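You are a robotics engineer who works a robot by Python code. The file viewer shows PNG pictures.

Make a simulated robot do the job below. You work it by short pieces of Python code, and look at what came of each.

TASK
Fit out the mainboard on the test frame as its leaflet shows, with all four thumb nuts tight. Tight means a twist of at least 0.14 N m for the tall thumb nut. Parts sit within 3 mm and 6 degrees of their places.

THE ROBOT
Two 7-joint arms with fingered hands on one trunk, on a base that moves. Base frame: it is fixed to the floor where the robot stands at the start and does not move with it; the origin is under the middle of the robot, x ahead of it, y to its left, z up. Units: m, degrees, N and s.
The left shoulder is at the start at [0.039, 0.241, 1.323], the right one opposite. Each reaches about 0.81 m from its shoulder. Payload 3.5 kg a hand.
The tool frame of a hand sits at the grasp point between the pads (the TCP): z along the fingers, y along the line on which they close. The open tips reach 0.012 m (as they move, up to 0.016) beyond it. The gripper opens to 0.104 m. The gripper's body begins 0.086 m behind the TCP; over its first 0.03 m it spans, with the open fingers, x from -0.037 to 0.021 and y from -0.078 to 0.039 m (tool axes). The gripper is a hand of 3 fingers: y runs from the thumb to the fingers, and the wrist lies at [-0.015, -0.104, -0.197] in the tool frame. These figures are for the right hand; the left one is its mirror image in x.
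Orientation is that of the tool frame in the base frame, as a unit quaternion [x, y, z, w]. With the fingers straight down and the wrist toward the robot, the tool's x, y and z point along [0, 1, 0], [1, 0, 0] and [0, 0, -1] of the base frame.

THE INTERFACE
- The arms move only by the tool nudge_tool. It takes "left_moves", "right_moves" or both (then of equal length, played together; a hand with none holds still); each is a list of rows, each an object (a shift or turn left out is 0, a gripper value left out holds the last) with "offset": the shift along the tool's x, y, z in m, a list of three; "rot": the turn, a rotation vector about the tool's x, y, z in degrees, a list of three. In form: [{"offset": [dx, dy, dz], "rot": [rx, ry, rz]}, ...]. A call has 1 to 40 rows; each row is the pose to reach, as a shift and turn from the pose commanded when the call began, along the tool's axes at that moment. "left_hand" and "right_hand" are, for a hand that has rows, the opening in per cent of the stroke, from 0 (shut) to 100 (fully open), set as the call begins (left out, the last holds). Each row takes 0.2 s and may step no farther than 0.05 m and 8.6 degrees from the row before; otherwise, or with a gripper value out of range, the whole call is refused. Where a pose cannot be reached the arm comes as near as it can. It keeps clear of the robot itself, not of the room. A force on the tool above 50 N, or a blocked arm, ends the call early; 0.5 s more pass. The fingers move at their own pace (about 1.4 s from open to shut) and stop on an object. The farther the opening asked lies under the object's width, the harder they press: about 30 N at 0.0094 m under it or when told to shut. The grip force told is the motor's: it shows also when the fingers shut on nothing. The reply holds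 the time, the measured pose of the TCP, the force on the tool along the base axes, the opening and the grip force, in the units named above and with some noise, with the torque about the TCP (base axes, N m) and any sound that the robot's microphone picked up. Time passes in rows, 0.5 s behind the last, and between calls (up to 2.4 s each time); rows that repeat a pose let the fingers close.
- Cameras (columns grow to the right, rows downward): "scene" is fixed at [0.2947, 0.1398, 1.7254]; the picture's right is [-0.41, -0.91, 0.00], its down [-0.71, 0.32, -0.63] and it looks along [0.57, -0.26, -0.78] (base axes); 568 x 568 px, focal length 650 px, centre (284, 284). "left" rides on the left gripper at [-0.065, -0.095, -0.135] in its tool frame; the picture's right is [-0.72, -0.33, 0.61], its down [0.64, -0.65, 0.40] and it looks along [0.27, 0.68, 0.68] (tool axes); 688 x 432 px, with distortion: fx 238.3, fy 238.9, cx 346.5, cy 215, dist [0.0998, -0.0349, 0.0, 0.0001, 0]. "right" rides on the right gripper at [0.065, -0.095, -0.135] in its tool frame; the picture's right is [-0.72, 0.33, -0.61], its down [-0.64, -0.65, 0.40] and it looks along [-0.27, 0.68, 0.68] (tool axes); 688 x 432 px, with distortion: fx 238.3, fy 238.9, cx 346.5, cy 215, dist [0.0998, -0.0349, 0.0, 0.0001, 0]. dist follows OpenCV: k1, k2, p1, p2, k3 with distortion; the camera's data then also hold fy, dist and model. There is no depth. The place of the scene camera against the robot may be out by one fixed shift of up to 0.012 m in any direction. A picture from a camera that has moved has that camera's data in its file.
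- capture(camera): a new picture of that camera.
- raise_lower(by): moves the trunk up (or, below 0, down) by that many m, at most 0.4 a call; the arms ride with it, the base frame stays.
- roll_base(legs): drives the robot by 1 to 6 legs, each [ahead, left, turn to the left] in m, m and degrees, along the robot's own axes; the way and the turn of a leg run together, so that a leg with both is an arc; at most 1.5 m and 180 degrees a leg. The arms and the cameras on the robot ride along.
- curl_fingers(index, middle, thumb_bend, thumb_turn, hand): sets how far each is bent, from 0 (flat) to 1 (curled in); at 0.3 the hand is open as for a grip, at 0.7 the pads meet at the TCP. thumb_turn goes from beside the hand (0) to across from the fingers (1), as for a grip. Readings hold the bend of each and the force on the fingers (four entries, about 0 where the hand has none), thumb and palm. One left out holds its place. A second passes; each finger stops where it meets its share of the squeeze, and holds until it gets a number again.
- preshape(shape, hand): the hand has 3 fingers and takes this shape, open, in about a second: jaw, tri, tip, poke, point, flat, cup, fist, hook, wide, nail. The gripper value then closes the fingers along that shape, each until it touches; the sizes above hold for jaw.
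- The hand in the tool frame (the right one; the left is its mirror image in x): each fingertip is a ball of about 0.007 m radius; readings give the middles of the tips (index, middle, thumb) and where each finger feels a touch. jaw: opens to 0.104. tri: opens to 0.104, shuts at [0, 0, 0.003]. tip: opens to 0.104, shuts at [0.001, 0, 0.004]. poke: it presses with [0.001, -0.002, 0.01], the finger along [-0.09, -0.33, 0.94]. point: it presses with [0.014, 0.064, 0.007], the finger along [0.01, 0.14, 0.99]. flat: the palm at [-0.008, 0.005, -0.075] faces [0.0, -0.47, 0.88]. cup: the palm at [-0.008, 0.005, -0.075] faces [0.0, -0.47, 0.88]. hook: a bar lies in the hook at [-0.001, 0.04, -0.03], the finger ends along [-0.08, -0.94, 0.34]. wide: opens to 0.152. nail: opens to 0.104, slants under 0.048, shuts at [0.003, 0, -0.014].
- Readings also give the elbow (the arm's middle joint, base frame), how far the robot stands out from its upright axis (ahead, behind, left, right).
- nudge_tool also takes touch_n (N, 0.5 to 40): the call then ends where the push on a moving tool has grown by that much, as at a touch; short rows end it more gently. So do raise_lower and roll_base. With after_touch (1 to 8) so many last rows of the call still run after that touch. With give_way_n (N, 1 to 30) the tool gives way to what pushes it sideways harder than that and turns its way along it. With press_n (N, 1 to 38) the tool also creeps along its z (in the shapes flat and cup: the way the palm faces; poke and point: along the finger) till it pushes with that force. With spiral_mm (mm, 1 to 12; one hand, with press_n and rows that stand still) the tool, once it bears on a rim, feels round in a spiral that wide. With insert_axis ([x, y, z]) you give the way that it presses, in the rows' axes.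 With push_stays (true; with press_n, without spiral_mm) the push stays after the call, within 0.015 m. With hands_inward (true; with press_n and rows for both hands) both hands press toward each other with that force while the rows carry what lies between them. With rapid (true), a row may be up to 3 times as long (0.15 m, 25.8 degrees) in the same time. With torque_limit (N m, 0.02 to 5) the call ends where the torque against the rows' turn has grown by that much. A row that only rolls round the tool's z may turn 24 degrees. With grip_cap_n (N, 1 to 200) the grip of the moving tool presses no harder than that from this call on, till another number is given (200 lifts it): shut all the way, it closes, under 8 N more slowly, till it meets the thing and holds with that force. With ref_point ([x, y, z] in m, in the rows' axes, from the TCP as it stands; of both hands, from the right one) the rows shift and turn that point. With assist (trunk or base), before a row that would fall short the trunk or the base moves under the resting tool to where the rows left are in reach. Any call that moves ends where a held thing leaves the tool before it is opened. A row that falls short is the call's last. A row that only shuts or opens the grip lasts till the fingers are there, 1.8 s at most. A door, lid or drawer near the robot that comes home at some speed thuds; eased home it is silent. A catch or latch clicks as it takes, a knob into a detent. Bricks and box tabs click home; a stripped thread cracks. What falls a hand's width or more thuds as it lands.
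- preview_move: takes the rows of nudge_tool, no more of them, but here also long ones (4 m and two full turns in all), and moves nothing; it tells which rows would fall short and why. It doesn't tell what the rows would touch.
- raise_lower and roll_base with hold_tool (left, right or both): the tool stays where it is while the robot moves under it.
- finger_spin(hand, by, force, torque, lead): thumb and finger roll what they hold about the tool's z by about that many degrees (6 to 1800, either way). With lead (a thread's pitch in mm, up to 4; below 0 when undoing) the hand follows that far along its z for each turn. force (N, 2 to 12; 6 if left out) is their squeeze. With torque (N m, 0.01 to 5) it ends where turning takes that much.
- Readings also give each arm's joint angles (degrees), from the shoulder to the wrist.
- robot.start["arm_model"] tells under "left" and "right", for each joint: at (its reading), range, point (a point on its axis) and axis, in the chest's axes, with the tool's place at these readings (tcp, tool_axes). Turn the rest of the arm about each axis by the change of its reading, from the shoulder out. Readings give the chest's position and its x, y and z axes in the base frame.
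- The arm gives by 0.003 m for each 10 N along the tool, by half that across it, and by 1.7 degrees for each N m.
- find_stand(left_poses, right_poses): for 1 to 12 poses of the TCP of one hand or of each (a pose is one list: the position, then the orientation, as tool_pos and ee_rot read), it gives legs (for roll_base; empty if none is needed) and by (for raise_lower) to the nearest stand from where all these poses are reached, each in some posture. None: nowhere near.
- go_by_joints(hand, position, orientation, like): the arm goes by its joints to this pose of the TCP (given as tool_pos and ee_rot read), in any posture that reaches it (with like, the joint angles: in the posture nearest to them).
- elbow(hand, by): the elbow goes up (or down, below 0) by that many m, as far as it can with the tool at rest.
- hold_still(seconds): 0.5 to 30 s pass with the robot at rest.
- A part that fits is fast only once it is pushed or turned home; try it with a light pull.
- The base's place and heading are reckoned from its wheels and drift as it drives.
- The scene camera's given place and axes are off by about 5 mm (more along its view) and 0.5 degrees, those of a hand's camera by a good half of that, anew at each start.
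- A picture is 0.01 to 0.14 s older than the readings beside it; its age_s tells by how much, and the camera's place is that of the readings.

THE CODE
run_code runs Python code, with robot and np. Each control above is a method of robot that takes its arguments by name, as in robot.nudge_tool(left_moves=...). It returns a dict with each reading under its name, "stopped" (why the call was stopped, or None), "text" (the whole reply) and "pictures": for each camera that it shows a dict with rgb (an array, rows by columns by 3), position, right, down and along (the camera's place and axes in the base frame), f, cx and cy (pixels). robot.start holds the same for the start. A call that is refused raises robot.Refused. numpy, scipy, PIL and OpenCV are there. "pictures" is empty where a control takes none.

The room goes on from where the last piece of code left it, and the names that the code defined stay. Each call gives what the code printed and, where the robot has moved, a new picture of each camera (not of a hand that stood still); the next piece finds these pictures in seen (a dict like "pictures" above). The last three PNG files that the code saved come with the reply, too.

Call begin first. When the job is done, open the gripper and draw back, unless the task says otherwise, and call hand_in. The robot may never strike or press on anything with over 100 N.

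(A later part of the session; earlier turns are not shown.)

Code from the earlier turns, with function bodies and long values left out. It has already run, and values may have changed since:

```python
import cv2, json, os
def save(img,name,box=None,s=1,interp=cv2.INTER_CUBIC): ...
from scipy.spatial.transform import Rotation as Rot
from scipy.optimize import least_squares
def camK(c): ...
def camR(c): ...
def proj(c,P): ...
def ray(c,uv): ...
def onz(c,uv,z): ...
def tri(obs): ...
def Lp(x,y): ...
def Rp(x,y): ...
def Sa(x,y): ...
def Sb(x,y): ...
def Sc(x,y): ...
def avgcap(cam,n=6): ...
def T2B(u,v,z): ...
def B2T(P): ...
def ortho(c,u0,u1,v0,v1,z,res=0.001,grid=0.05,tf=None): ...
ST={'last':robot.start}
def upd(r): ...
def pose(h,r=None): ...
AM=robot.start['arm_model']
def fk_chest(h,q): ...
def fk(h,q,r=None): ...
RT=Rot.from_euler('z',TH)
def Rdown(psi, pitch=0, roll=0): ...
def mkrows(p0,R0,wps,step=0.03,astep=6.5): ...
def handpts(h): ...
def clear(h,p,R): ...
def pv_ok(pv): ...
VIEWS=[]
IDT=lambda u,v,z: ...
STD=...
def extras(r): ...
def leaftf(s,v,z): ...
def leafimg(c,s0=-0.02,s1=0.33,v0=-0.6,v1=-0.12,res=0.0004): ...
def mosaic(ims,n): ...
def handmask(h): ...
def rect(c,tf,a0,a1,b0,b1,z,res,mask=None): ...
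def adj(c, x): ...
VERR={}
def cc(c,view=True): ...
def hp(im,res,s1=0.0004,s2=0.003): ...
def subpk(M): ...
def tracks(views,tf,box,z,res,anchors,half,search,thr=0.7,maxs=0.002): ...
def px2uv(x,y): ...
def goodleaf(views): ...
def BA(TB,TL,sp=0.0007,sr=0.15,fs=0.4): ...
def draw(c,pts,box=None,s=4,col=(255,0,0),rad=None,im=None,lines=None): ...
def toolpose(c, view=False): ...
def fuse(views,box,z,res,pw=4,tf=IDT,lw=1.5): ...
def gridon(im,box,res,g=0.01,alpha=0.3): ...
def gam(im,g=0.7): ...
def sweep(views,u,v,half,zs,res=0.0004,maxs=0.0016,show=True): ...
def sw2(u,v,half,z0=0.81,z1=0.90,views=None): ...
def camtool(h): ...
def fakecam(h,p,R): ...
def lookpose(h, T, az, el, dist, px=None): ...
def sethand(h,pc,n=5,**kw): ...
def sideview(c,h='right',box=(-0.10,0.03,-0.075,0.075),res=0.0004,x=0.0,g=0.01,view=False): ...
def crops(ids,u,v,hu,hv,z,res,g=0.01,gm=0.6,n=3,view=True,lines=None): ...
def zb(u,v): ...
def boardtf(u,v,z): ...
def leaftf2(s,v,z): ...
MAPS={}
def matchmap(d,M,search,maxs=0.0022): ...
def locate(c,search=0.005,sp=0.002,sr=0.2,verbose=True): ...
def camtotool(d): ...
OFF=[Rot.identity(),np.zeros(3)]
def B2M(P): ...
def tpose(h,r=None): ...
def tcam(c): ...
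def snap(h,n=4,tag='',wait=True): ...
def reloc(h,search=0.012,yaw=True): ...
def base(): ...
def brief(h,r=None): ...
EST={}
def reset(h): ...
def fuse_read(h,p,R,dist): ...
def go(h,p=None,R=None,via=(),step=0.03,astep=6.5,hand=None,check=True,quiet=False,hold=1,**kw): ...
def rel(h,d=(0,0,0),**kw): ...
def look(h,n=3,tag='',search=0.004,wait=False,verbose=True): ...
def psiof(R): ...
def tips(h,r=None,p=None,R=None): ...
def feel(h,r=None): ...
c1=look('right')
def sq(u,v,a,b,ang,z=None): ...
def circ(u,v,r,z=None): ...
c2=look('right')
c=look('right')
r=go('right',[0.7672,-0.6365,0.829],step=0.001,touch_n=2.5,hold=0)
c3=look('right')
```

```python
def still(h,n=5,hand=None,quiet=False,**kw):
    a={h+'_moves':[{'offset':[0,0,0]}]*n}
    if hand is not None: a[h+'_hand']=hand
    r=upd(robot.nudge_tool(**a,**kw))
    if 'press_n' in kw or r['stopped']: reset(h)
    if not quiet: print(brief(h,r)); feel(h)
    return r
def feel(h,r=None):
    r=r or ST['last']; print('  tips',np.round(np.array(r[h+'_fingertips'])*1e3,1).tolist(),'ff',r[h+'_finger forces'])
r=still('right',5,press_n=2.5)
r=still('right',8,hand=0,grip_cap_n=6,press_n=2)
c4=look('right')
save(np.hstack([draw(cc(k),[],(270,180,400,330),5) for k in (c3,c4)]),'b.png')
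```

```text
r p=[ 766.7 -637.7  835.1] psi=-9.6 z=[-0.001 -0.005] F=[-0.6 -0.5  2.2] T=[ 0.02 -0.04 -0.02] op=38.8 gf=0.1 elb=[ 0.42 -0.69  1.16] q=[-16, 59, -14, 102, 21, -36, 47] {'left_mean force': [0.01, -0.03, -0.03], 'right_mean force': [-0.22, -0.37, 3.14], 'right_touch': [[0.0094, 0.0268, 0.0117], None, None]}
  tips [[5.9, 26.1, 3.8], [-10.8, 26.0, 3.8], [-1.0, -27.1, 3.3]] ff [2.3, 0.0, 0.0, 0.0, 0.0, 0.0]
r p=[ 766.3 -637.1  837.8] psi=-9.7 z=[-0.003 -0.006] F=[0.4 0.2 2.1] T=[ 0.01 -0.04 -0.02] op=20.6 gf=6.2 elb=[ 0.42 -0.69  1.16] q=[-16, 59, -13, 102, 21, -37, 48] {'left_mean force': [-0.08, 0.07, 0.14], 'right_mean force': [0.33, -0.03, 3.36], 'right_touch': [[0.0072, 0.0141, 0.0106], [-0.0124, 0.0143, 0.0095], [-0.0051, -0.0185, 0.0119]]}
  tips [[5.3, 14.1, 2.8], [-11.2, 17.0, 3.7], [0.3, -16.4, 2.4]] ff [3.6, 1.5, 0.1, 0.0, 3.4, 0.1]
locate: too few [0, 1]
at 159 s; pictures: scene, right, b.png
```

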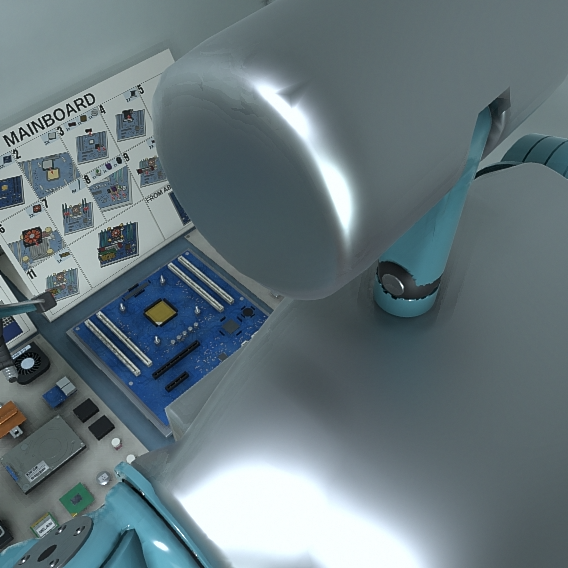

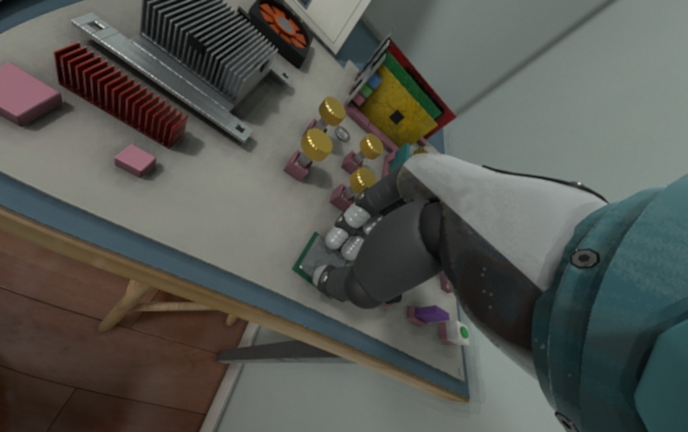

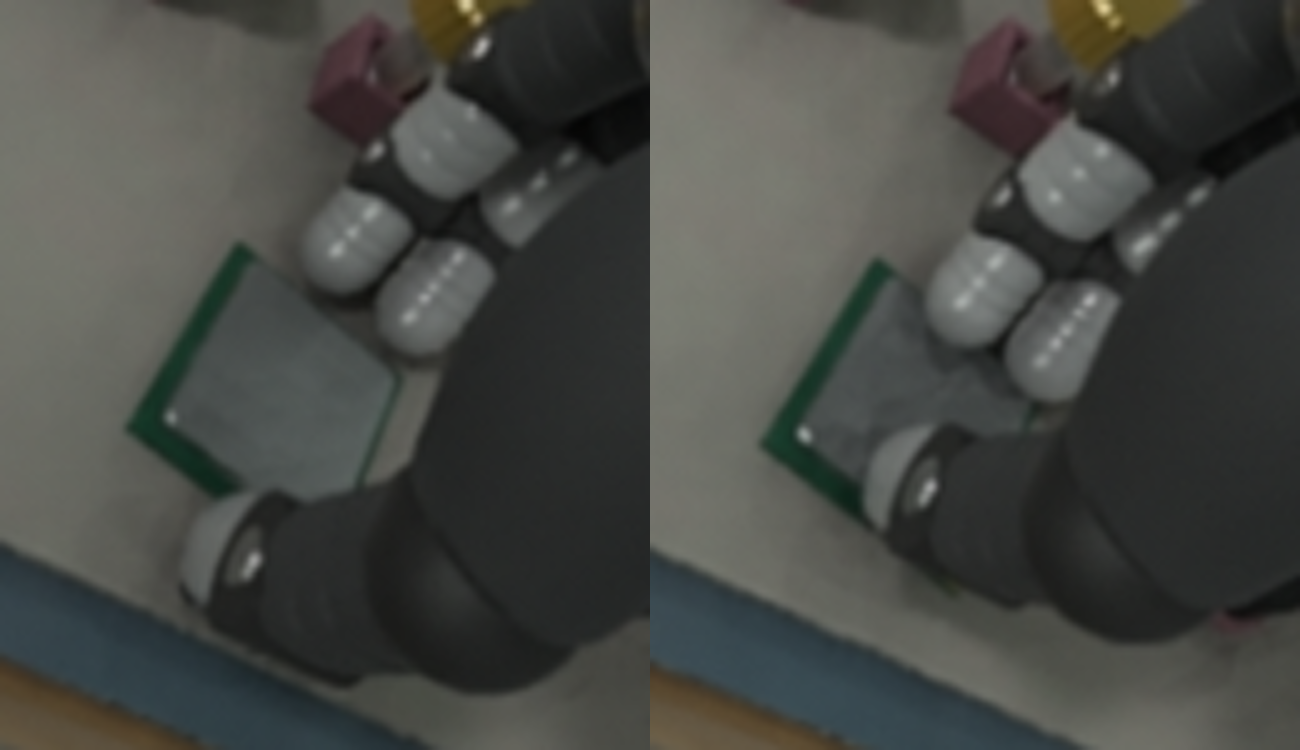

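```python
r=rel('right',(0,0,0.005),step=0.001); feel('right')
c5=look('right')
save(np.hstack([draw(cc(k),[],(270,180,400,330),5) for k in (c4,c5)]),'b.png')
```

```text
r p=[ 766.3 -636.9  842. ] psi=-9.6 z=[-0.007 -0.004] F=[ 0.2  0.2 -0.4] T=[ 0.01 -0.01  0.02] op=20.6 gf=6.4 elb=[ 0.42 -0.69  1.17] q=[-17, 60, -13, 103, 21, -37, 48] {'right_touch': [[0.0084, 0.0148, 0.0107], [-0.0128, 0.0145, 0.0111], [-0.0049, -0.0176, 0.0109]]}
  tips [[5.3, 14.1, 2.8], [-11.2, 17.0, 3.7], [0.3, -16.4, 2.4]] ff [1.6, 1.5, 0.1, 0.0, 2.8, 0.0]
locate: too few [0, 1]
at 161 s; pictures: scene, right, b.png
```

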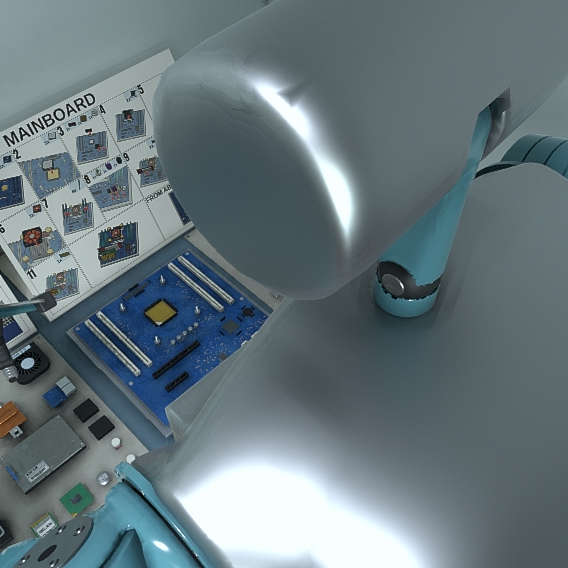

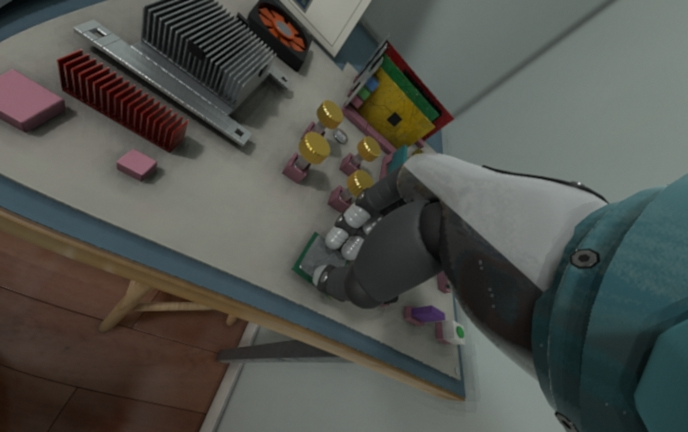

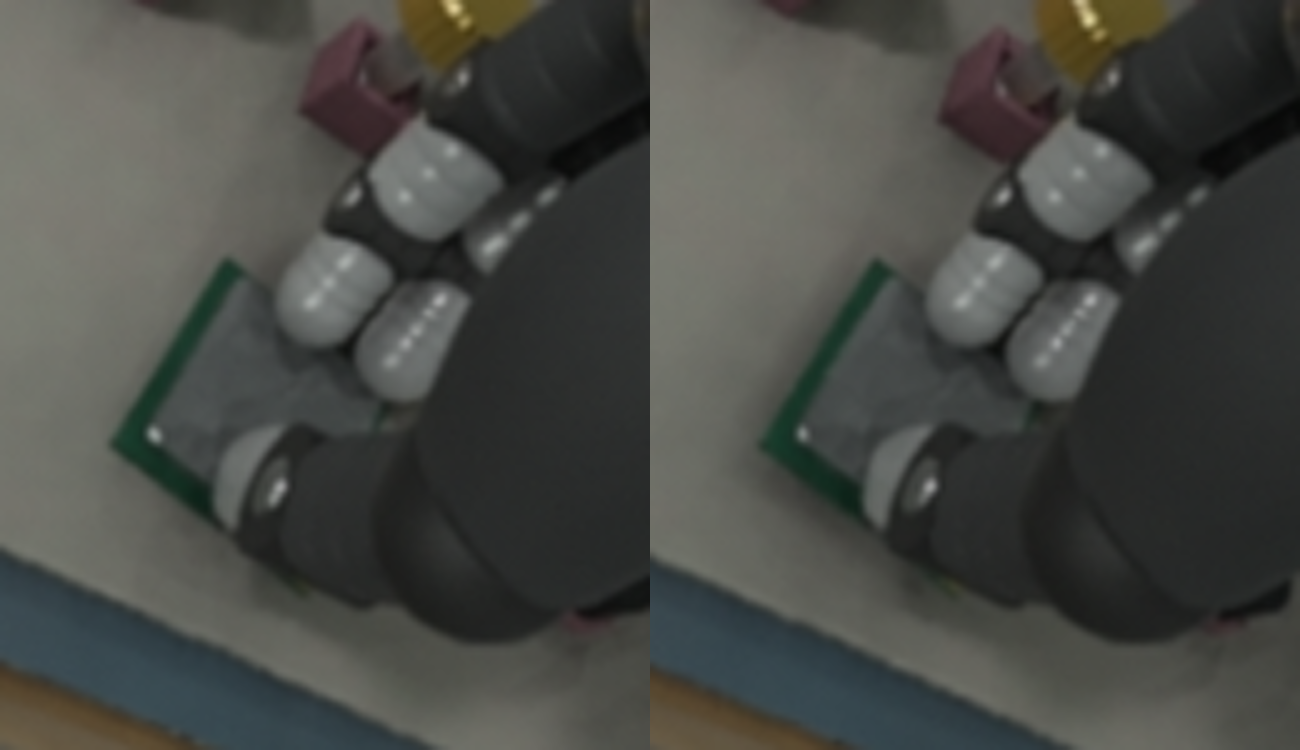

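```python
r=go('right',[0.765,-0.58,0.844],Rdown(-9.3),step=0.01); feel('right')
r=go('right',[0.765,-0.575,0.844],Rdown(-45),step=0.01,astep=6); feel('right')
c6=look('right')
save(np.hstack([draw(cc(k),[],(270,180,400,330),5) for k in (c5,c6)]),'b.png')
CPUS=np.array([0.9197,-0.2796])
def prev(h,wps):
    pv=robot.preview_move(**{h+'_moves':mkrows(EST[h][0],EST[h][1],wps,0.045,8)[:40]}); print(pv['text'].split('\n')[0]); return pv_ok(pv)
prev('right',[([0.77,-0.55,0.885],Rdown(-45)),([0.85,-0.35,0.885],Rdown(-60)),([0.9197,-0.2796,0.885],Rdown(-89.7)),([0.9197,-0.2796,0.858],Rdown(-89.7))])
```

```text
r p=[ 764.4 -580.7  843.5] psi=-9.0 z=[-0.003  0.001] F=[-0.2 -0.2 -1. ] T=[0.02 0.02 0.  ] op=20.6 gf=5.8 elb=[ 0.41 -0.68  1.14] q=[-15, 53, -14, 110, 14, -46, 50] {'right_touch': [[0.0093, 0.0153, 0.0115], [-0.0126, 0.0138, 0.0115], [-0.0047, -0.0182, 0.0111]]}
  tips [[5.3, 14.1, 2.8], [-11.2, 17.0, 3.7], [0.3, -16.4, 2.4]] ff [1.4, 1.6, 0.0, 0.1, 2.8, 0.1]
r p=[ 764.5 -576.1  842.6] psi=-45.1 z=[0. 0.] F=[-0.8 -0.2 -0.9] T=[-0.02  0.02 -0.02] op=20.6 gf=6.2 elb=[ 0.41 -0.6   1.07] q=[-10, 32, -11, 111, -6, -75, 70] {'right_touch': [[0.0099, 0.015, 0.0113], [-0.0133, 0.0137, 0.0109], [-0.0046, -0.0177, 0.011]]}
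  tips [[5.3, 14.1, 2.8], [-11.2, 17.0, 3.7], [0.3, -16.4, 2.4]] ff [1.1, 1.5, 0.0, 0.0, 2.5, 0.2]
locate: too few [0, 0]
right hand would fall short: row 12 (row 12: joint 2 at its end (1 is at the shoulder); short by 0.01 m and 0.0 degrees; the last pose is in reach with the trunk moved by -0.1 m; with assist the robot looks for a place from which the rows are in reach)
at 164 s; pictures: scene, right, b.png
```

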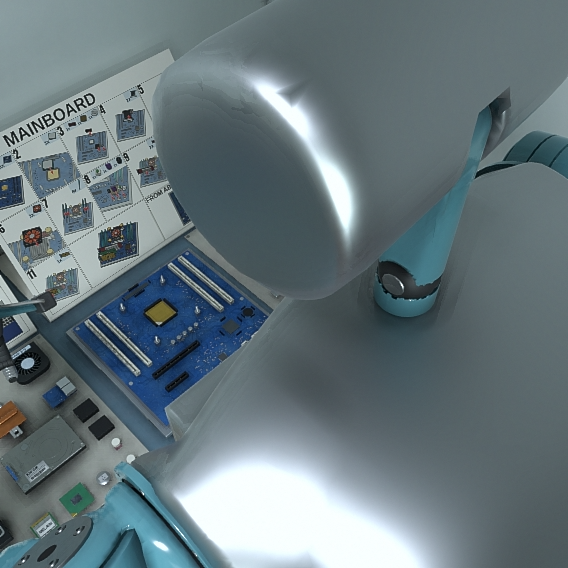

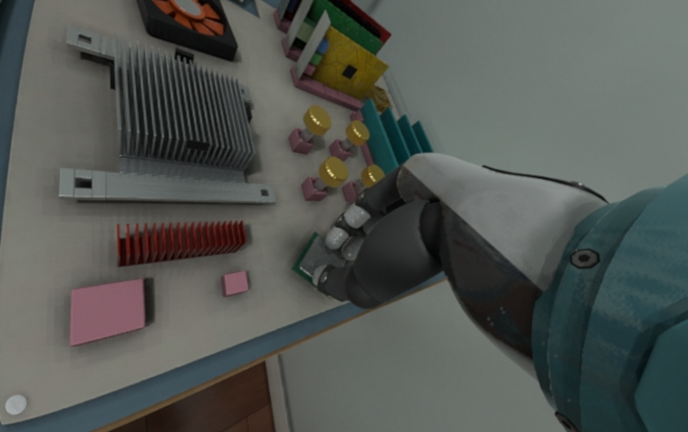

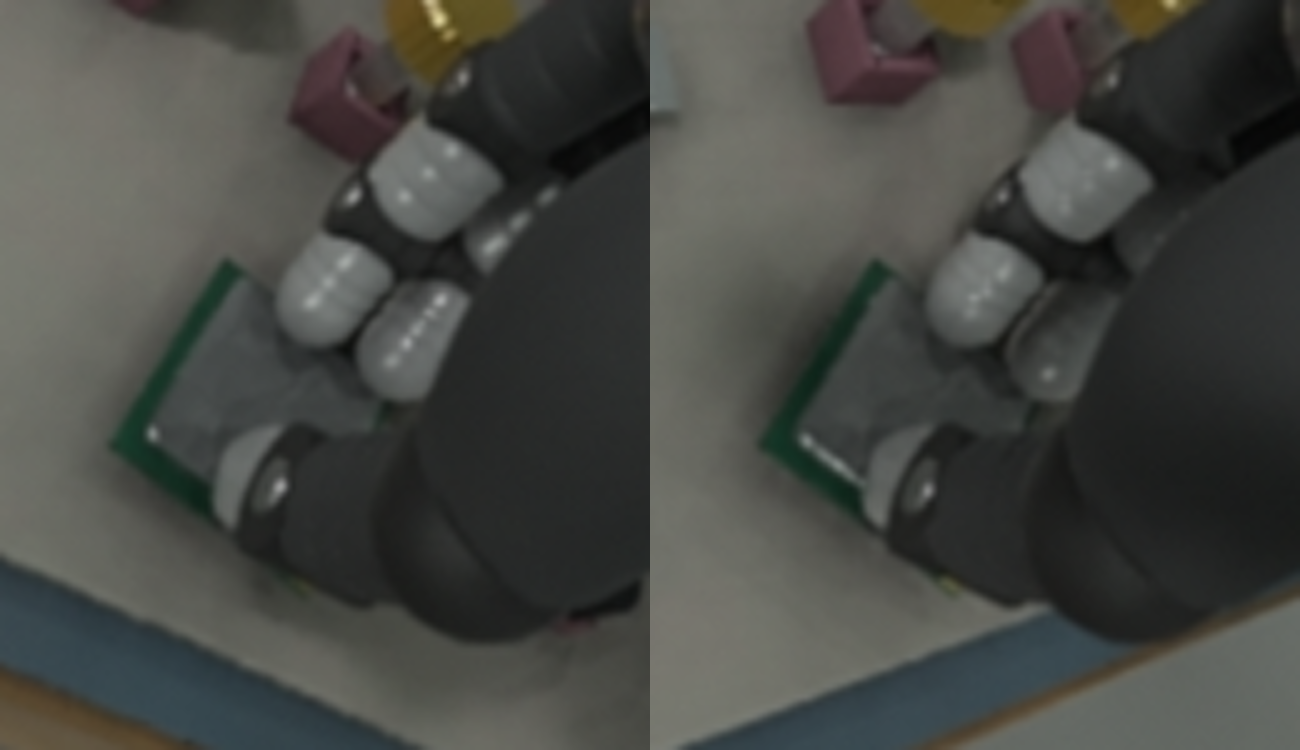

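```python
def chest_for(b,dz=0.0):
    Rz=Rot.from_euler('z',b[2],degrees=True)
    return np.array([b[0],b[1],1.3245+dz])+Rz.apply([0.0195,0,0]), (Rz*Rot.from_euler('y',3,degrees=True)).as_matrix()
def ikm(h,p,R,b,dz=0.0,q0=None):
    c,C=chest_for(b,dz); pt=C.T@(np.array(p)-c); Rt=C.T@R.as_matrix()
    rg=np.array(AM[h]['range']); q0=np.array([35,20,-35,90,10,-75,45.]) if q0 is None else np.array(q0,float)
    mid=rg.mean(1); hw=(rg[:,1]-rg[:,0])/2
    def f(q):
        pp,RR,_=fk_chest(h,q); m=np.minimum(q-rg[:,0],rg[:,1]-q)
        return np.r_[(pp-pt)*1000,np.degrees(Rot.from_matrix(RR@Rt.T).as_rotvec())*3,0.02*np.maximum(0,25-m),0.002*(q-q0)]
    s=least_squares(f,np.clip(q0,rg[:,0]+1,rg[:,1]-1),bounds=(rg[:,0],rg[:,1]),max_nfev=60)
    q=s.x; m=np.minimum(q-rg[:,0],rg[:,1]-q); pts=fk_chest(h,q)[2]@C.T+c
    return dict(err=round(float(np.linalg.norm(s.fun[:3])),1),marg=int(m.min()),q=np.round(q).astype(int).tolist(),elb=np.round(pts[3],2).tolist())
print(base())
for b in [(0.41,-0.195,0),(0.42,-0.10,0),(0.42,-0.05,0),(0.42,-0.10,-15),(0.42,-0.02,-15)]:
    for dz in (0,-0.08):
        print(b,dz,ikm('right',[0.9197,-0.2796,0.858],Rdown(-89.7),b,dz))
```

```text
[ 0.4094 -0.1952  0.2404]
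(0.41, -0.195, 0) 0 {'err': 2.1, 'marg': 1, 'q': [60, -21, -67, 11, 19, -89, 131], 'elb': [0.68, -0.3, 1.18]}
(0.41, -0.195, 0) -0.08 {'err': 0.0, 'marg': 1, 'q': [51, -16, -37, 46, -15, -114, 119], 'elb': [0.68, -0.34, 1.07]}
(0.42, -0.1, 0) 0 {'err': 0.0, 'marg': 11, 'q': [38, -7, -27, 53, -24, -103, 112], 'elb': [0.65, -0.29, 1.1]}
(0.42, -0.1, 0) -0.08 {'err': 0.0, 'marg': 2, 'q': [36, -13, -14, 69, -42, -112, 95], 'elb': [0.64, -0.26, 1.01]}
(0.42, -0.05, 0) 0 {'err': 0.0, 'marg': 13, 'q': [34, -4, -20, 60, -29, -101, 105], 'elb': [0.64, -0.26, 1.08]}
(0.42, -0.05, 0) -0.08 {'err': 0.0, 'marg': 6, 'q': [34, -12, -7, 75, -45, -109, 88], 'elb': [0.63, -0.23, 1.0]}
(0.42, -0.1, -15) 0 {'err': 6.3, 'marg': 0, 'q': [62, -23, -90, 13, 37, -81, 124], 'elb': [0.65, -0.26, 1.19]}
(0.42, -0.1, -15) -0.08 {'err': 0.0, 'marg': 10, 'q': [72, -13, -96, 38, 50, -98, 131], 'elb': [0.68, -0.32, 1.14]}
(0.42, -0.02, -15) 0 {'err': 0.0, 'marg': 8, 'q': [56, -15, -45, 20, -7, -84, 113], 'elb': [0.65, -0.23, 1.17]}
(0.42, -0.02, -15) -0.08 {'err': 0.0, 'marg': 9, 'q': [56, -4, -55, 51, 6, -106, 112], 'elb': [0.65, -0.29, 1.08]}
at 164 s; pictures: none, as the robot has not moved
```

```python
def drive(u,v,hd=0.0,**kw):
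    b=base(); d=np.array([u,v])-b[:2]; a=np.radians(b[2]); loc=[d[0]*np.cos(a)+d[1]*np.sin(a),-d[0]*np.sin(a)+d[1]*np.cos(a)]
    legs=[[float(loc[0]),float(loc[1]),0.0]]
    if abs(hd-b[2])>1: legs.append([0,0,float(hd-b[2])])
    r=upd(robot.roll_base(legs=legs,**kw)); e=extras(r); s=r['stopped']; upd(robot.hold_still(seconds=1.0)); reset('left'); reset('right')
    print('base',np.round(base(),3),s,r['stands out'],e); return r
def rl(h):
    c=reloc(h); reset('left'); reset('right')
    if c is not None: p,R=camtotool(cc(c)); EST[h]=[p,R,0.00025**2]
    return c
r=go('right',[0.775,-0.57,0.885],Rdown(-45),step=0.01)
drive(0.42,-0.06); feel('right')
r=go('right',[0.86,-0.33,0.885],Rdown(-70),step=0.015,astep=4)
c=rl('right'); print(base())
r=go('right',[0.9197,-0.2796,0.880],Rdown(-89.7),step=0.012,astep=4); feel('right')
c7=look('right',wait=True)
def toolview(c,z,hx=0.03,hy=0.03,res=0.000125,lines=(),x0=0,y0=0,gm=0.6):
    # picture rectified on the tool plane z; up=+y, left=+x (as seen from above)
    d=cc(c); p,R=camtotool(d); tf=lambda a,b,zz: R.apply(np.stack([b,a,zz+0*a],-1).reshape(-1,3)).reshape(a.shape+(3,))+p
    bx=(y0-hy,y0+hy,x0-hx,x0+hx); im,m,s=rect(d,tf,*bx,z,res); im=gridon(gam(im,gm),bx,res,0.01,0.2)
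    for L in lines:
        L=np.array(L); q=np.stack([(bx[3]-L[:,1])/res,(bx[1]-L[:,0])/res],1); cv2.polylines(im,[np.round(q*16).astype(np.int32)],False,(255,0,0),1,cv2.LINE_AA,4)
    return im
save(np.hstack([toolview(k,0.0138,lines=[sq(0,0,0.0375,0.0375,0)]) for k in (c5,c6,c7)]),'a.png')
```

```text
r p=[ 775.5 -570.2  885.5] psi=-44.9 z=[0. 0.] F=[-0.5  0.4 -0.4] T=[-0.04 -0.01  0.01] op=20.6 gf=6.4 elb=[ 0.42 -0.6   1.07] q=[-7, 33, -9, 118, -3, -83, 67] {'right_touch': [[0.0102, 0.0152, 0.0108], [-0.0129, 0.0143, 0.0104], [-0.0049, -0.0178, 0.0106]]}
base [ 0.419 -0.062 -0.26 ] None [0.582, 0.24, 0.473, 0.476] {'right_touch': [[0.0092, 0.0154, 0.0107], [-0.0132, 0.0146, 0.0117], [-0.0058, -0.0181, 0.011]]}
  tips [[5.3, 14.1, 2.8], [-11.2, 17.0, 3.7], [0.3, -16.4, 2.4]] ff [1.1, 1.4, 0.0, 0.0, 2.6, 0.0]
r p=[ 859.4 -328.1  886.1] psi=-69.8 z=[ 0.002 -0.004] F=[-0.3 -1.  -0.1] T=[-0.02  0.03 -0.01] op=20.5 gf=5.5 elb=[ 0.55 -0.34  1.04] q=[15, 8, -21, 96, -25, -103, 82] {'right_touch': [[0.0092, 0.0148, 0.0104], [-0.0133, 0.0139, 0.0112], [-0.0046, -0.0181, 0.0106]]}
locate 64 r [14, 12] inl 23 med 0.22 dTCP mm [1.58 0.07 0.08] drot [ 0.1  -0.16  0.15]
[ 0.4197 -0.0633 -0.1056]
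r p=[ 921.5 -279.   880.3] psi=-89.9 z=[-0.01   0.002] F=[-0.1 -0.2 -0.5] T=[-0.02 -0.02  0.  ] op=20.5 gf=6.1 elb=[ 0.65 -0.27  1.08] q=[35, -4, -21, 62, -27, -106, 103] {'right_touch': [[0.0108, 0.0149, 0.0111], [-0.0128, 0.0135, 0.0106], [-0.0048, -0.0185, 0.0105]]}
  tips [[5.3, 14.1, 2.8], [-11.2, 17.0, 3.7], [0.3, -16.4, 2.4]] ff [1.1, 1.4, 0.0, 0.1, 2.4, 0.1]
locate 65 r [12, 12] inl 21 med 0.18 dTCP mm [-0.11  0.87 -0.36] drot [ 0.05 -0.18  0.07]
  vis p [ 919.7  -279.98  880.46] est err [ 0.49  0.53 -0.39] psi -89.99 [-0.0053  0.0007]
at 174 s; pictures: scene, right, left, a.png
```

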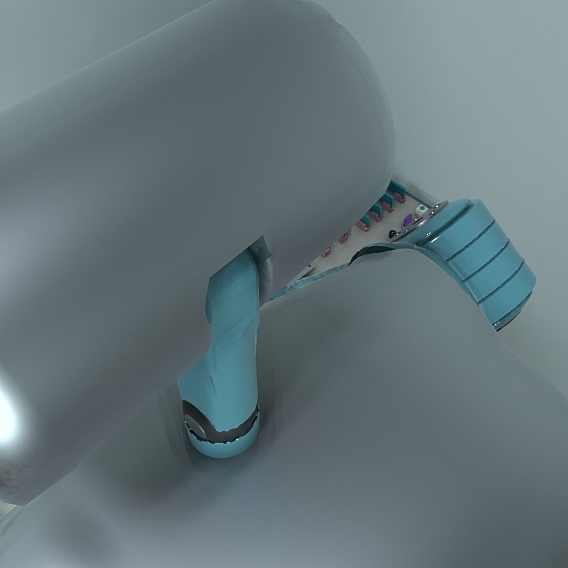

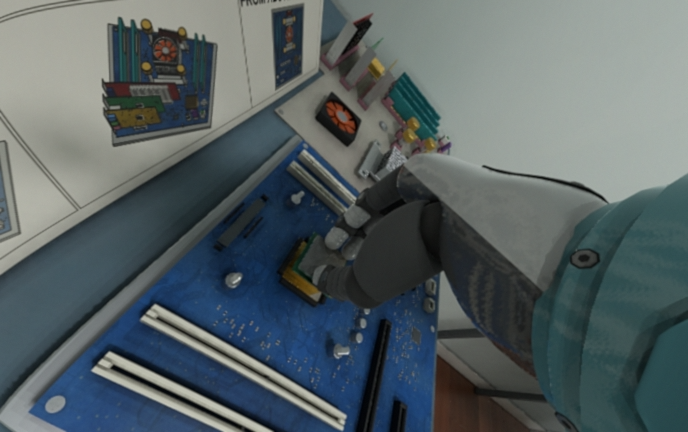

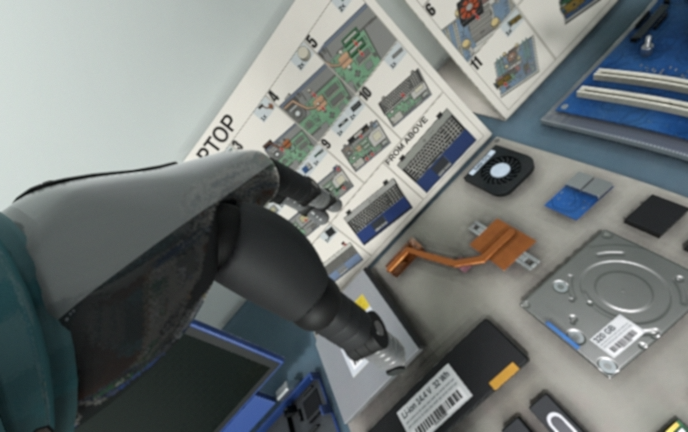

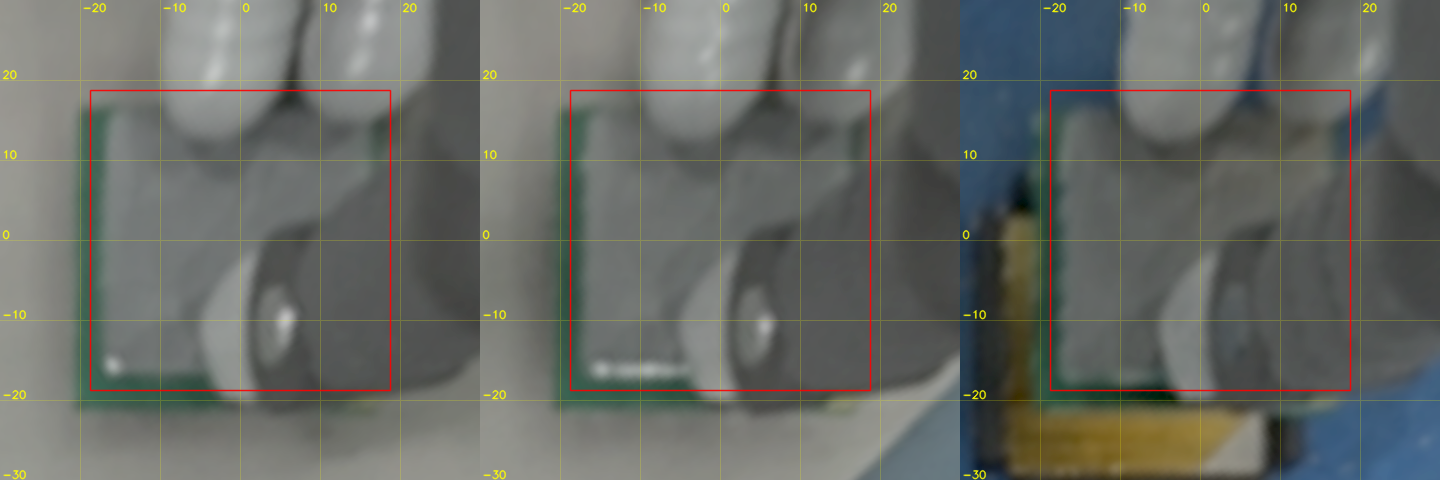

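```python
def servo(h,p,R,tol=0.0004,n=3,rtol=0.35,step=0.004,verbose=False,**kw):
    p=np.array(p,float)
    for i in range(n):
        r=go(h,p,R,step=step,astep=3,quiet=True,**kw)
        c=look(h,verbose=verbose); e=EST[h][0]-p; a=np.degrees((EST[h][1]*R.inv()).as_rotvec())
        if r['stopped'] or (np.linalg.norm(e)<tol and np.linalg.norm(a)<rtol): break
    print('servo',i+1,'p',np.round(EST[h][0]*1e3,2),'err',np.round(e*1e3,2),'rot',np.round(a,2),'F',np.round(RT.inv().apply(r[h+'_ft_force']),1))
    return c
c8=servo('right',[0.91795,-0.2819,0.8645],Rdown(-89.73))
save(np.hstack([toolview(c8,0.0138,lines=[sq(-0.0023,0.00175,0.0375,0.0375,0)]),crops([c8],0.9197,-0.2796,0.03,0.03,0.846,0.000125,n=1,lines=[sq(0.9197,-0.2796,0.0375,0.0375,0.27),sq(0.9197,-0.2796,0.0465,0.0465,0.27)])]),'a.png')
```

```text
servo 3 p [ 918.83 -282.07  865.02] err [ 0.88 -0.17  0.52] rot [-0.01  0.08 -0.11] F [ 0.8 -0.3 -0.1]
Traceback (most recent call last):
  File "code35", line 11, in <module>
    save(np.hstack([toolview(c8,0.0138,lines=[sq(-0.0023,0.00175,0.0375,0.0375,0)]),crops([c8],0.9197,-0.2796,0.03,0.03,0.846,0.000125,n=1,lines=[sq(0.9197,-0.2796,0.0375,0.0375,0.27),sq(0.9197,-0.2796,0.0465,0.0465,0.27)])]),'a.png')
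         ~~~~~~~~~^^^^^^^^^^^^^^^^^^^^^^^^^^^^^^^^^^^^^^^^^^^^^^^^^^^^^^^^^^^^^^^^^^^^^^^^^^^^^^^^^^^^^^^^^^^^^^^^^^^^^^^^^^^^^^^^^^^^^^^^^^^^^^^^^^^^^^^^^^^^^^^^^^^^^^^^^^^^^^^^^^^^^^^^^^^^^^^^^^^^^^^^^^^^^^^^^^^^^^^^^^^^^^^
ValueError: all the input array dimensions except for the concatenation axis must match exactly, but along dimension 0, the array at index 0 has size 480 and the array at index 1 has size 481
at 176 s; pictures: scene, right
```

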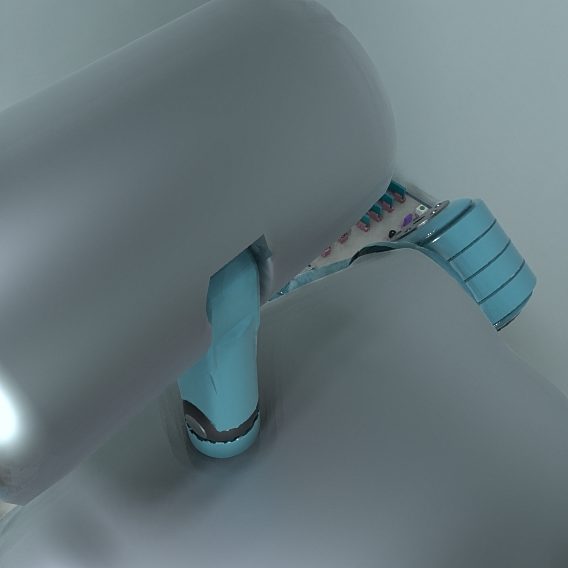

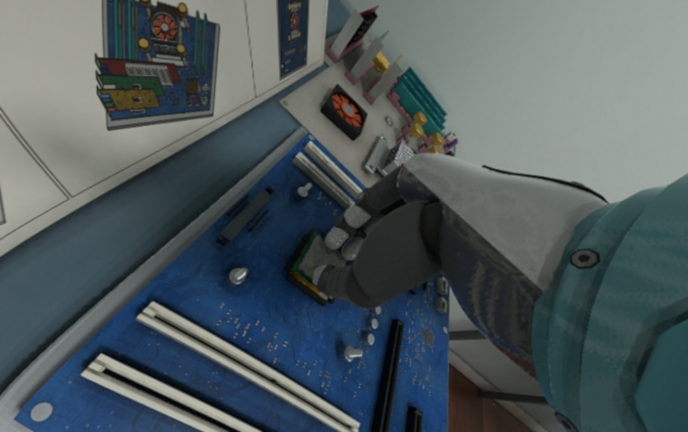

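```python
def mosaic(ims,n=None):
    n=n or len(ims); H=max(i.shape[0] for i in ims); W=max(i.shape[1] for i in ims)
    ims=[np.pad(i,((0,H-i.shape[0]),(0,W-i.shape[1]),(0,0))) for i in ims]
    while len(ims)%n: ims=ims+[np.zeros_like(ims[0])]
    return np.vstack([np.hstack(ims[i:i+n]) for i in range(0,len(ims),n)])
for c in VIEWS[-4:]:
    print(c['id'],c['r']['time'],np.round(camtotool(cc(c))[0]*1e3,2),np.round(tpose('right',c['r'])[0]*1e3,1))
for i in range(2):
    c8=look('right',wait=True)
save(mosaic([toolview(c8,0.0138,lines=[sq(-0.0023,0.00175,0.0375,0.0375,0)]),crops([c8],0.9197,-0.2796,0.03,0.03,0.846,0.000125,n=1,lines=[sq(0.9197,-0.2796,0.0375,0.0375,0.27),sq(0.9197,-0.2796,0.0465,0.0465,0.27)])]),'a.png')
```

```text
65 173.7 [ 919.7  -279.98  880.46] [ 921.4 -279.1  880.4]
66 175.1 [ 917.49 -281.68  864.49] [ 918.3 -281.6  863.9]
67 175.7 [ 917.25 -281.7   863.9 ] [ 918.7 -280.9  864.3]
68 176.1 [ 918.83 -282.07  865.02] [ 920.8 -282.   866.3]
locate 69 r [11, 13] inl 21 med 0.17 dTCP mm [-1.29  0.58  1.01] drot [ 0.05 -0.12 -0.01]
  vis p [ 918.66 -281.93  864.85] est err [ 0.17 -0.14  0.17] psi -89.81 [-0.0018 -0.0016]
locate 70 r [10, 13] inl 20 med 0.23 dTCP mm [-1.2   0.57  1.01] drot [ 0.08 -0.11 -0.03]
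  vis p [ 918.6  -282.01  864.76] est err [0.06 0.08 0.09] psi -89.83 [-0.0023 -0.0012]
at 177 s; pictures: scene, a.png
```

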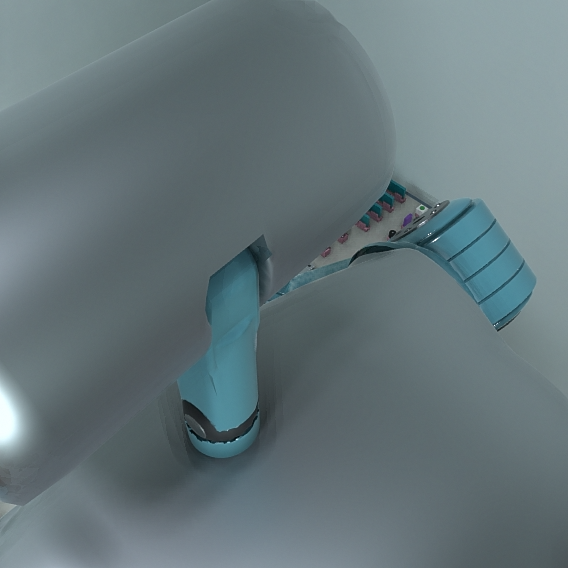

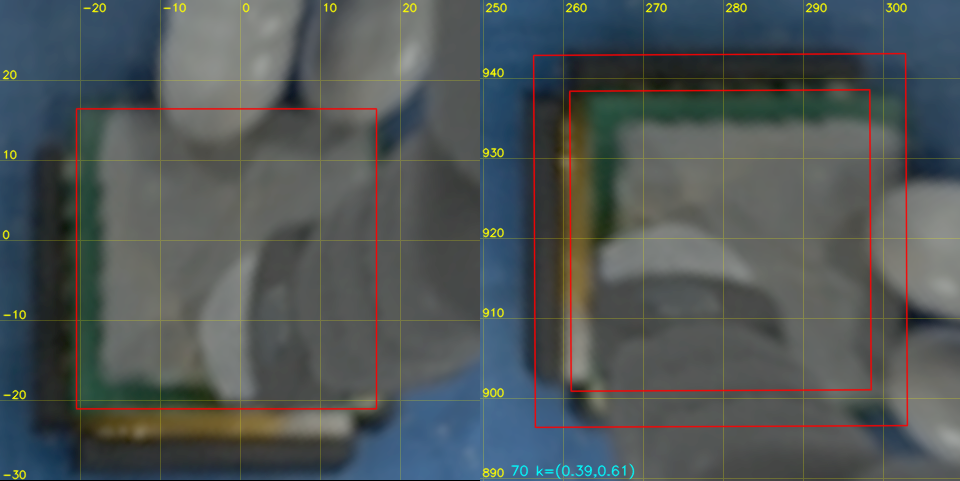

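```python
r=go('right',[0.9181,-0.2819,0.854],Rdown(-89.73),step=0.001,touch_n=2.5,hold=0)
c9=look('right'); feel('right')
SOCK=[sq(0.9197,-0.2796,0.0375,0.0375,0.27),sq(0.9197,-0.2796,0.0465,0.0465,0.27)]
save(mosaic([toolview(c9,0.0138,lines=[sq(-0.0023,0.00175,0.0375,0.0375,0)]),crops([c9],0.9197,-0.2796,0.03,0.03,0.845,0.000125,n=1,lines=SOCK)]),'a.png')
```

```text
r p=[ 919.5 -282.8  858.5] psi=-89.7 z=[-0.006  0.003] F=[-0.4  0.9  0.3] T=[ 0.01 -0.    0.01] op=20.7 gf=5.7 elb=[ 0.65 -0.28  1.08] q=[36, -1, -27, 59, -21, -103, 109] STOP stopped in row 10 (right hand): the force on the tool changed by as much as was asked; the commanded pose now lies on the row's line, as far along as the tool got {'right_touch': [[0.0082, 0.0138, 0.0115], [-0.0122, 0.0137, 0.0109], [-0.0045, -0.0183, 0.0105]], 'heard': 'snap', 'stopped in row 10 (right hand)': "the force on the tool changed by as much as was asked; the commanded pose now lies on the row's line, as far along as the tool got"}
locate 71 r [11, 10] inl 20 med 0.19 dTCP mm [-1.98  0.28  0.22] drot [ 0.05 -0.11 -0.05]
  vis p [ 918.01 -282.14  858.52] est err [ 1.54 -0.62 -0.04] psi -89.81 [-0.0017 -0.0015]
  tips [[5.3, 14.1, 2.8], [-11.2, 17.0, 3.7], [0.3, -16.4, 2.4]] ff [1.9, 1.3, 0.1, 0.0, 3.3, 0.0]
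at 180 s; pictures: scene, right, a.png
```

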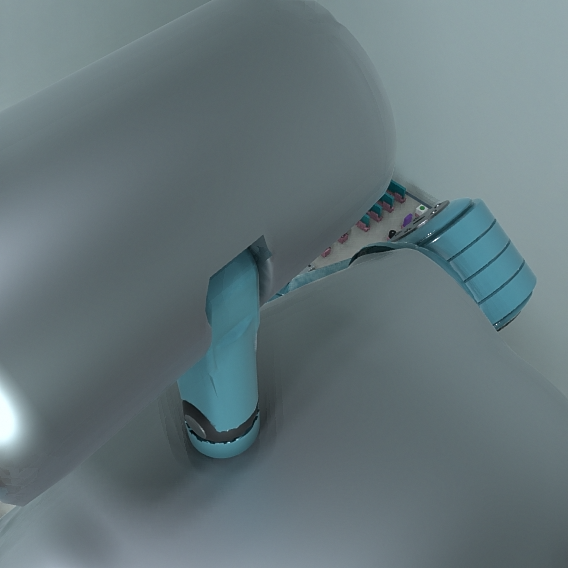

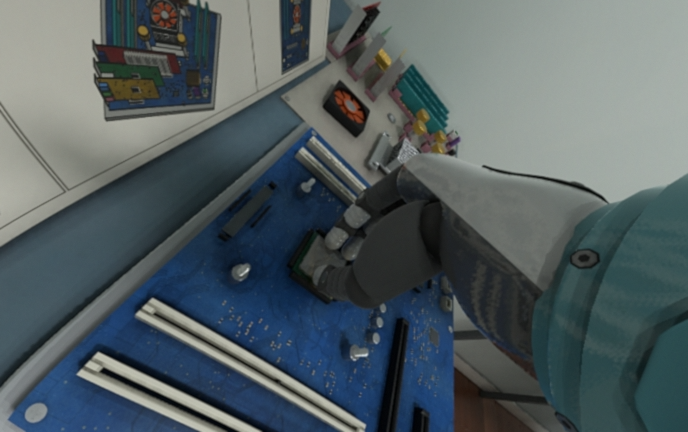

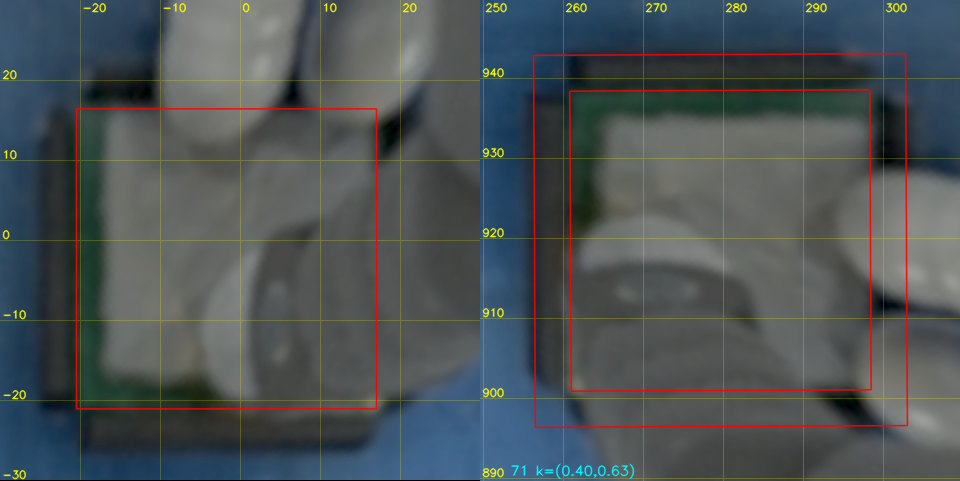

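```python
def extras(r): return {k:v for k,v in r.items() if k not in STD and not k.startswith('stopped in') and not k.endswith('mean force')}
_b2=brief
def brief(h,r=None):
    s=_b2(h,r).replace("; the commanded pose now lies on the row's line, as far along as the tool got",'').replace('the force on the tool changed by as much as was asked','touch')
    if r is not None and h+'_mean force' in r: s+=' meanF=%s'%np.round(RT.inv().apply(r[h+'_mean force']),1)
    return s
r=still('right',4,press_n=5)
r=rel('right',(0,0,0.0015))
r=still('right',4,hand=32)
r=rel('right',(0,0,0.04),step=0.01)
r=go('right',[0.90,-0.36,0.90],Rdown(-40),step=0.02,hand=60)
c=look('right')
save(crops([c],0.9197,-0.2796,0.035,0.035,0.845,0.0001,n=1,lines=SOCK),'a.png')
```

```text
r p=[ 919.7 -283.   858.4] psi=-89.9 z=[-0.004  0.003] F=[0.3 0.8 3.8] T=[0.02 0.02 0.  ] op=20.5 gf=6.1 elb=[ 0.65 -0.28  1.08] q=[36, -1, -27, 59, -21, -103, 109] {'right_touch': [[0.0077, 0.0136, 0.0114], [-0.0134, 0.0136, 0.0108], [-0.0051, -0.0175, 0.0107]]} meanF=[-1.2  1.1  3.5]
  tips [[5.3, 14.1, 2.8], [-11.2, 17.0, 3.7], [-1.1, -17.1, 1.8]] ff [2.6, 1.0, 0.1, 0.0, 4.3, 0.0]
r p=[ 919.8 -283.   858.4] psi=-89.9 z=[-0.006  0.003] F=[-1.5  1.2  2.5] T=[-0.    0.05 -0.03] op=20.5 gf=5.9 elb=[ 0.65 -0.29  1.09] q=[36, -1, -27, 58, -20, -103, 109] {'right_touch': [[0.0076, 0.0142, 0.0103], [-0.0129, 0.0142, 0.0111], [-0.0041, -0.0176, 0.0117]]}
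r p=[ 920.2 -283.1  857.9] psi=-89.7 z=[-0.006  0.003] F=[-0.2  0.2  0.5] T=[ 0.    0.   -0.02] op=33.9 gf=0.0 elb=[ 0.65 -0.28  1.08] q=[36, -1, -27, 58, -21, -103, 109] {'right_touch': [None, None, [0.0002, -0.0256, 0.0107]]} meanF=[-0.7 -0.4  1.7]
  tips [[6.2, 23.6, 3.9], [-10.7, 23.7, 3.3], [-0.7, -25.8, 3.8]] ff [0.0, 0.0, 0.1, 0.1, 0.5, 0.0]
r p=[ 920.  -283.5  896.8] psi=-89.7 z=[-0.004  0.003] F=[-1.2  0.4 -0.7] T=[-0.01 -0.02  0.01] op=32.6 gf=0.1 elb=[ 0.65 -0.29  1.08] q=[36, 0, -26, 67, -21, -110, 105]
r p=[ 899.3 -360.1  899.9] psi=-39.6 z=[ 0.003 -0.003] F=[-0.6  0.3 -0.2] T=[0.01 0.01 0.02] op=63.4 gf=0.1 elb=[ 0.56 -0.43  1.07] q=[19, 28, -29, 100, -1, -87, 68]
locate 72 r [16, 39] inl 50 med 0.10 dTCP mm [-1.33  0.73  0.06] drot [ 0.   -0.03 -0.12]
  vis p [ 898.06 -359.72  899.54] est err [ 1.56 -0.33  0.39] psi -39.71 [ 0.0076 -0.0038]
at 186 s; pictures: scene, right, a.png
```

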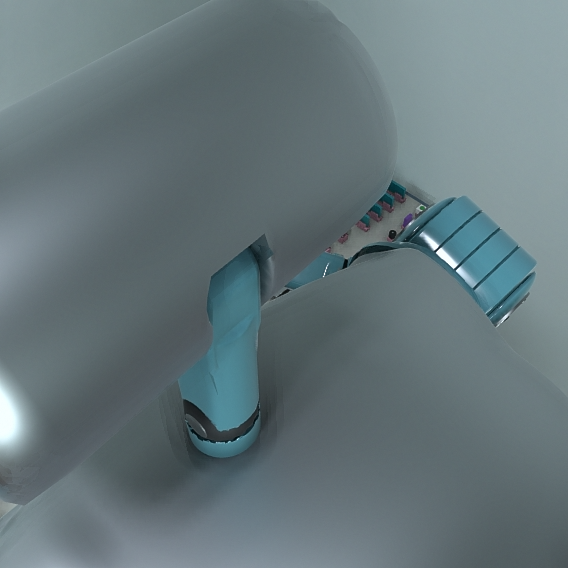

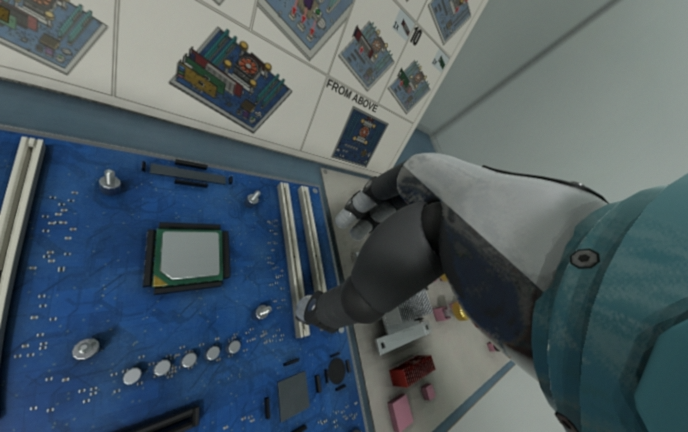

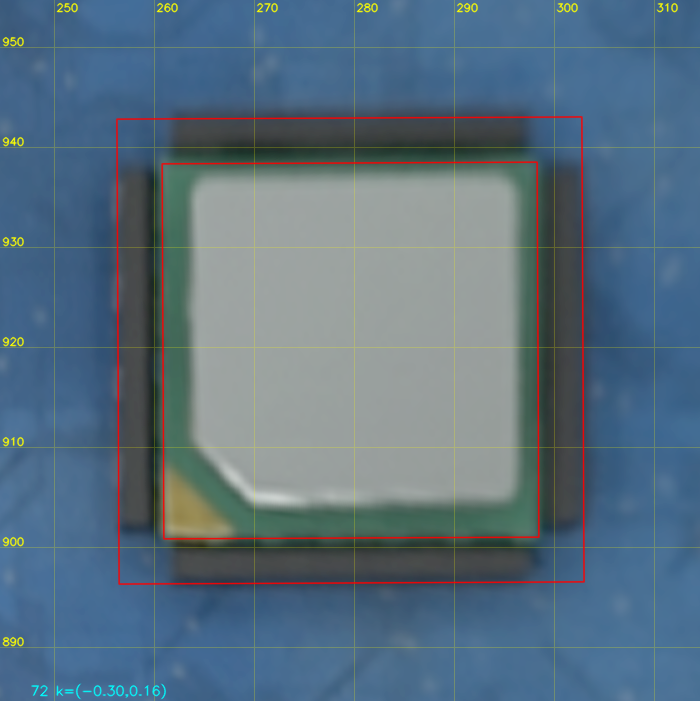

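```python
def leafcrop(c,s0,s1,v0,v1,res=0.0001,gm=0.8):
    im,m,s=rect(cc(c),leaftf2,s0,s1,v0,v1,0,res); return gam(im,gm),(np.median(s[m]) if m.mean()>0.95 else 9)
def bestleaf(s0,s1,v0,v1,res=0.0001,k=3):
    L=[]
    for c in VIEWS:
        if c['id'] in VERR:
            _,q=leafcrop(c,s0,s1,v0,v1,0.002); L.append((q*(1.5 if c['hand']=='left' else 1),c['id']))
    L.sort(); print(L[:k]); return [leafcrop(VIEWS[i],s0,s1,v0,v1,res)[0] for q,i in L[:k]]
save(MAPS['leaf']['rgb'],'c.png')
a=bestleaf(0.0,0.085,-0.52,-0.43,0.00012,2); save(mosaic(a),'a.png')
b=bestleaf(0.0,0.09,-0.37,-0.25,0.00016,2); save(mosaic(b),'b.png')
```

```text
[(np.float32(0.0008015087), 5), (np.float32(0.00097335444), 16)]
[(np.float32(0.00081526313), 6), (np.float32(0.0009293752), 72)]
at 186 s; pictures: c.png, a.png, b.png
```

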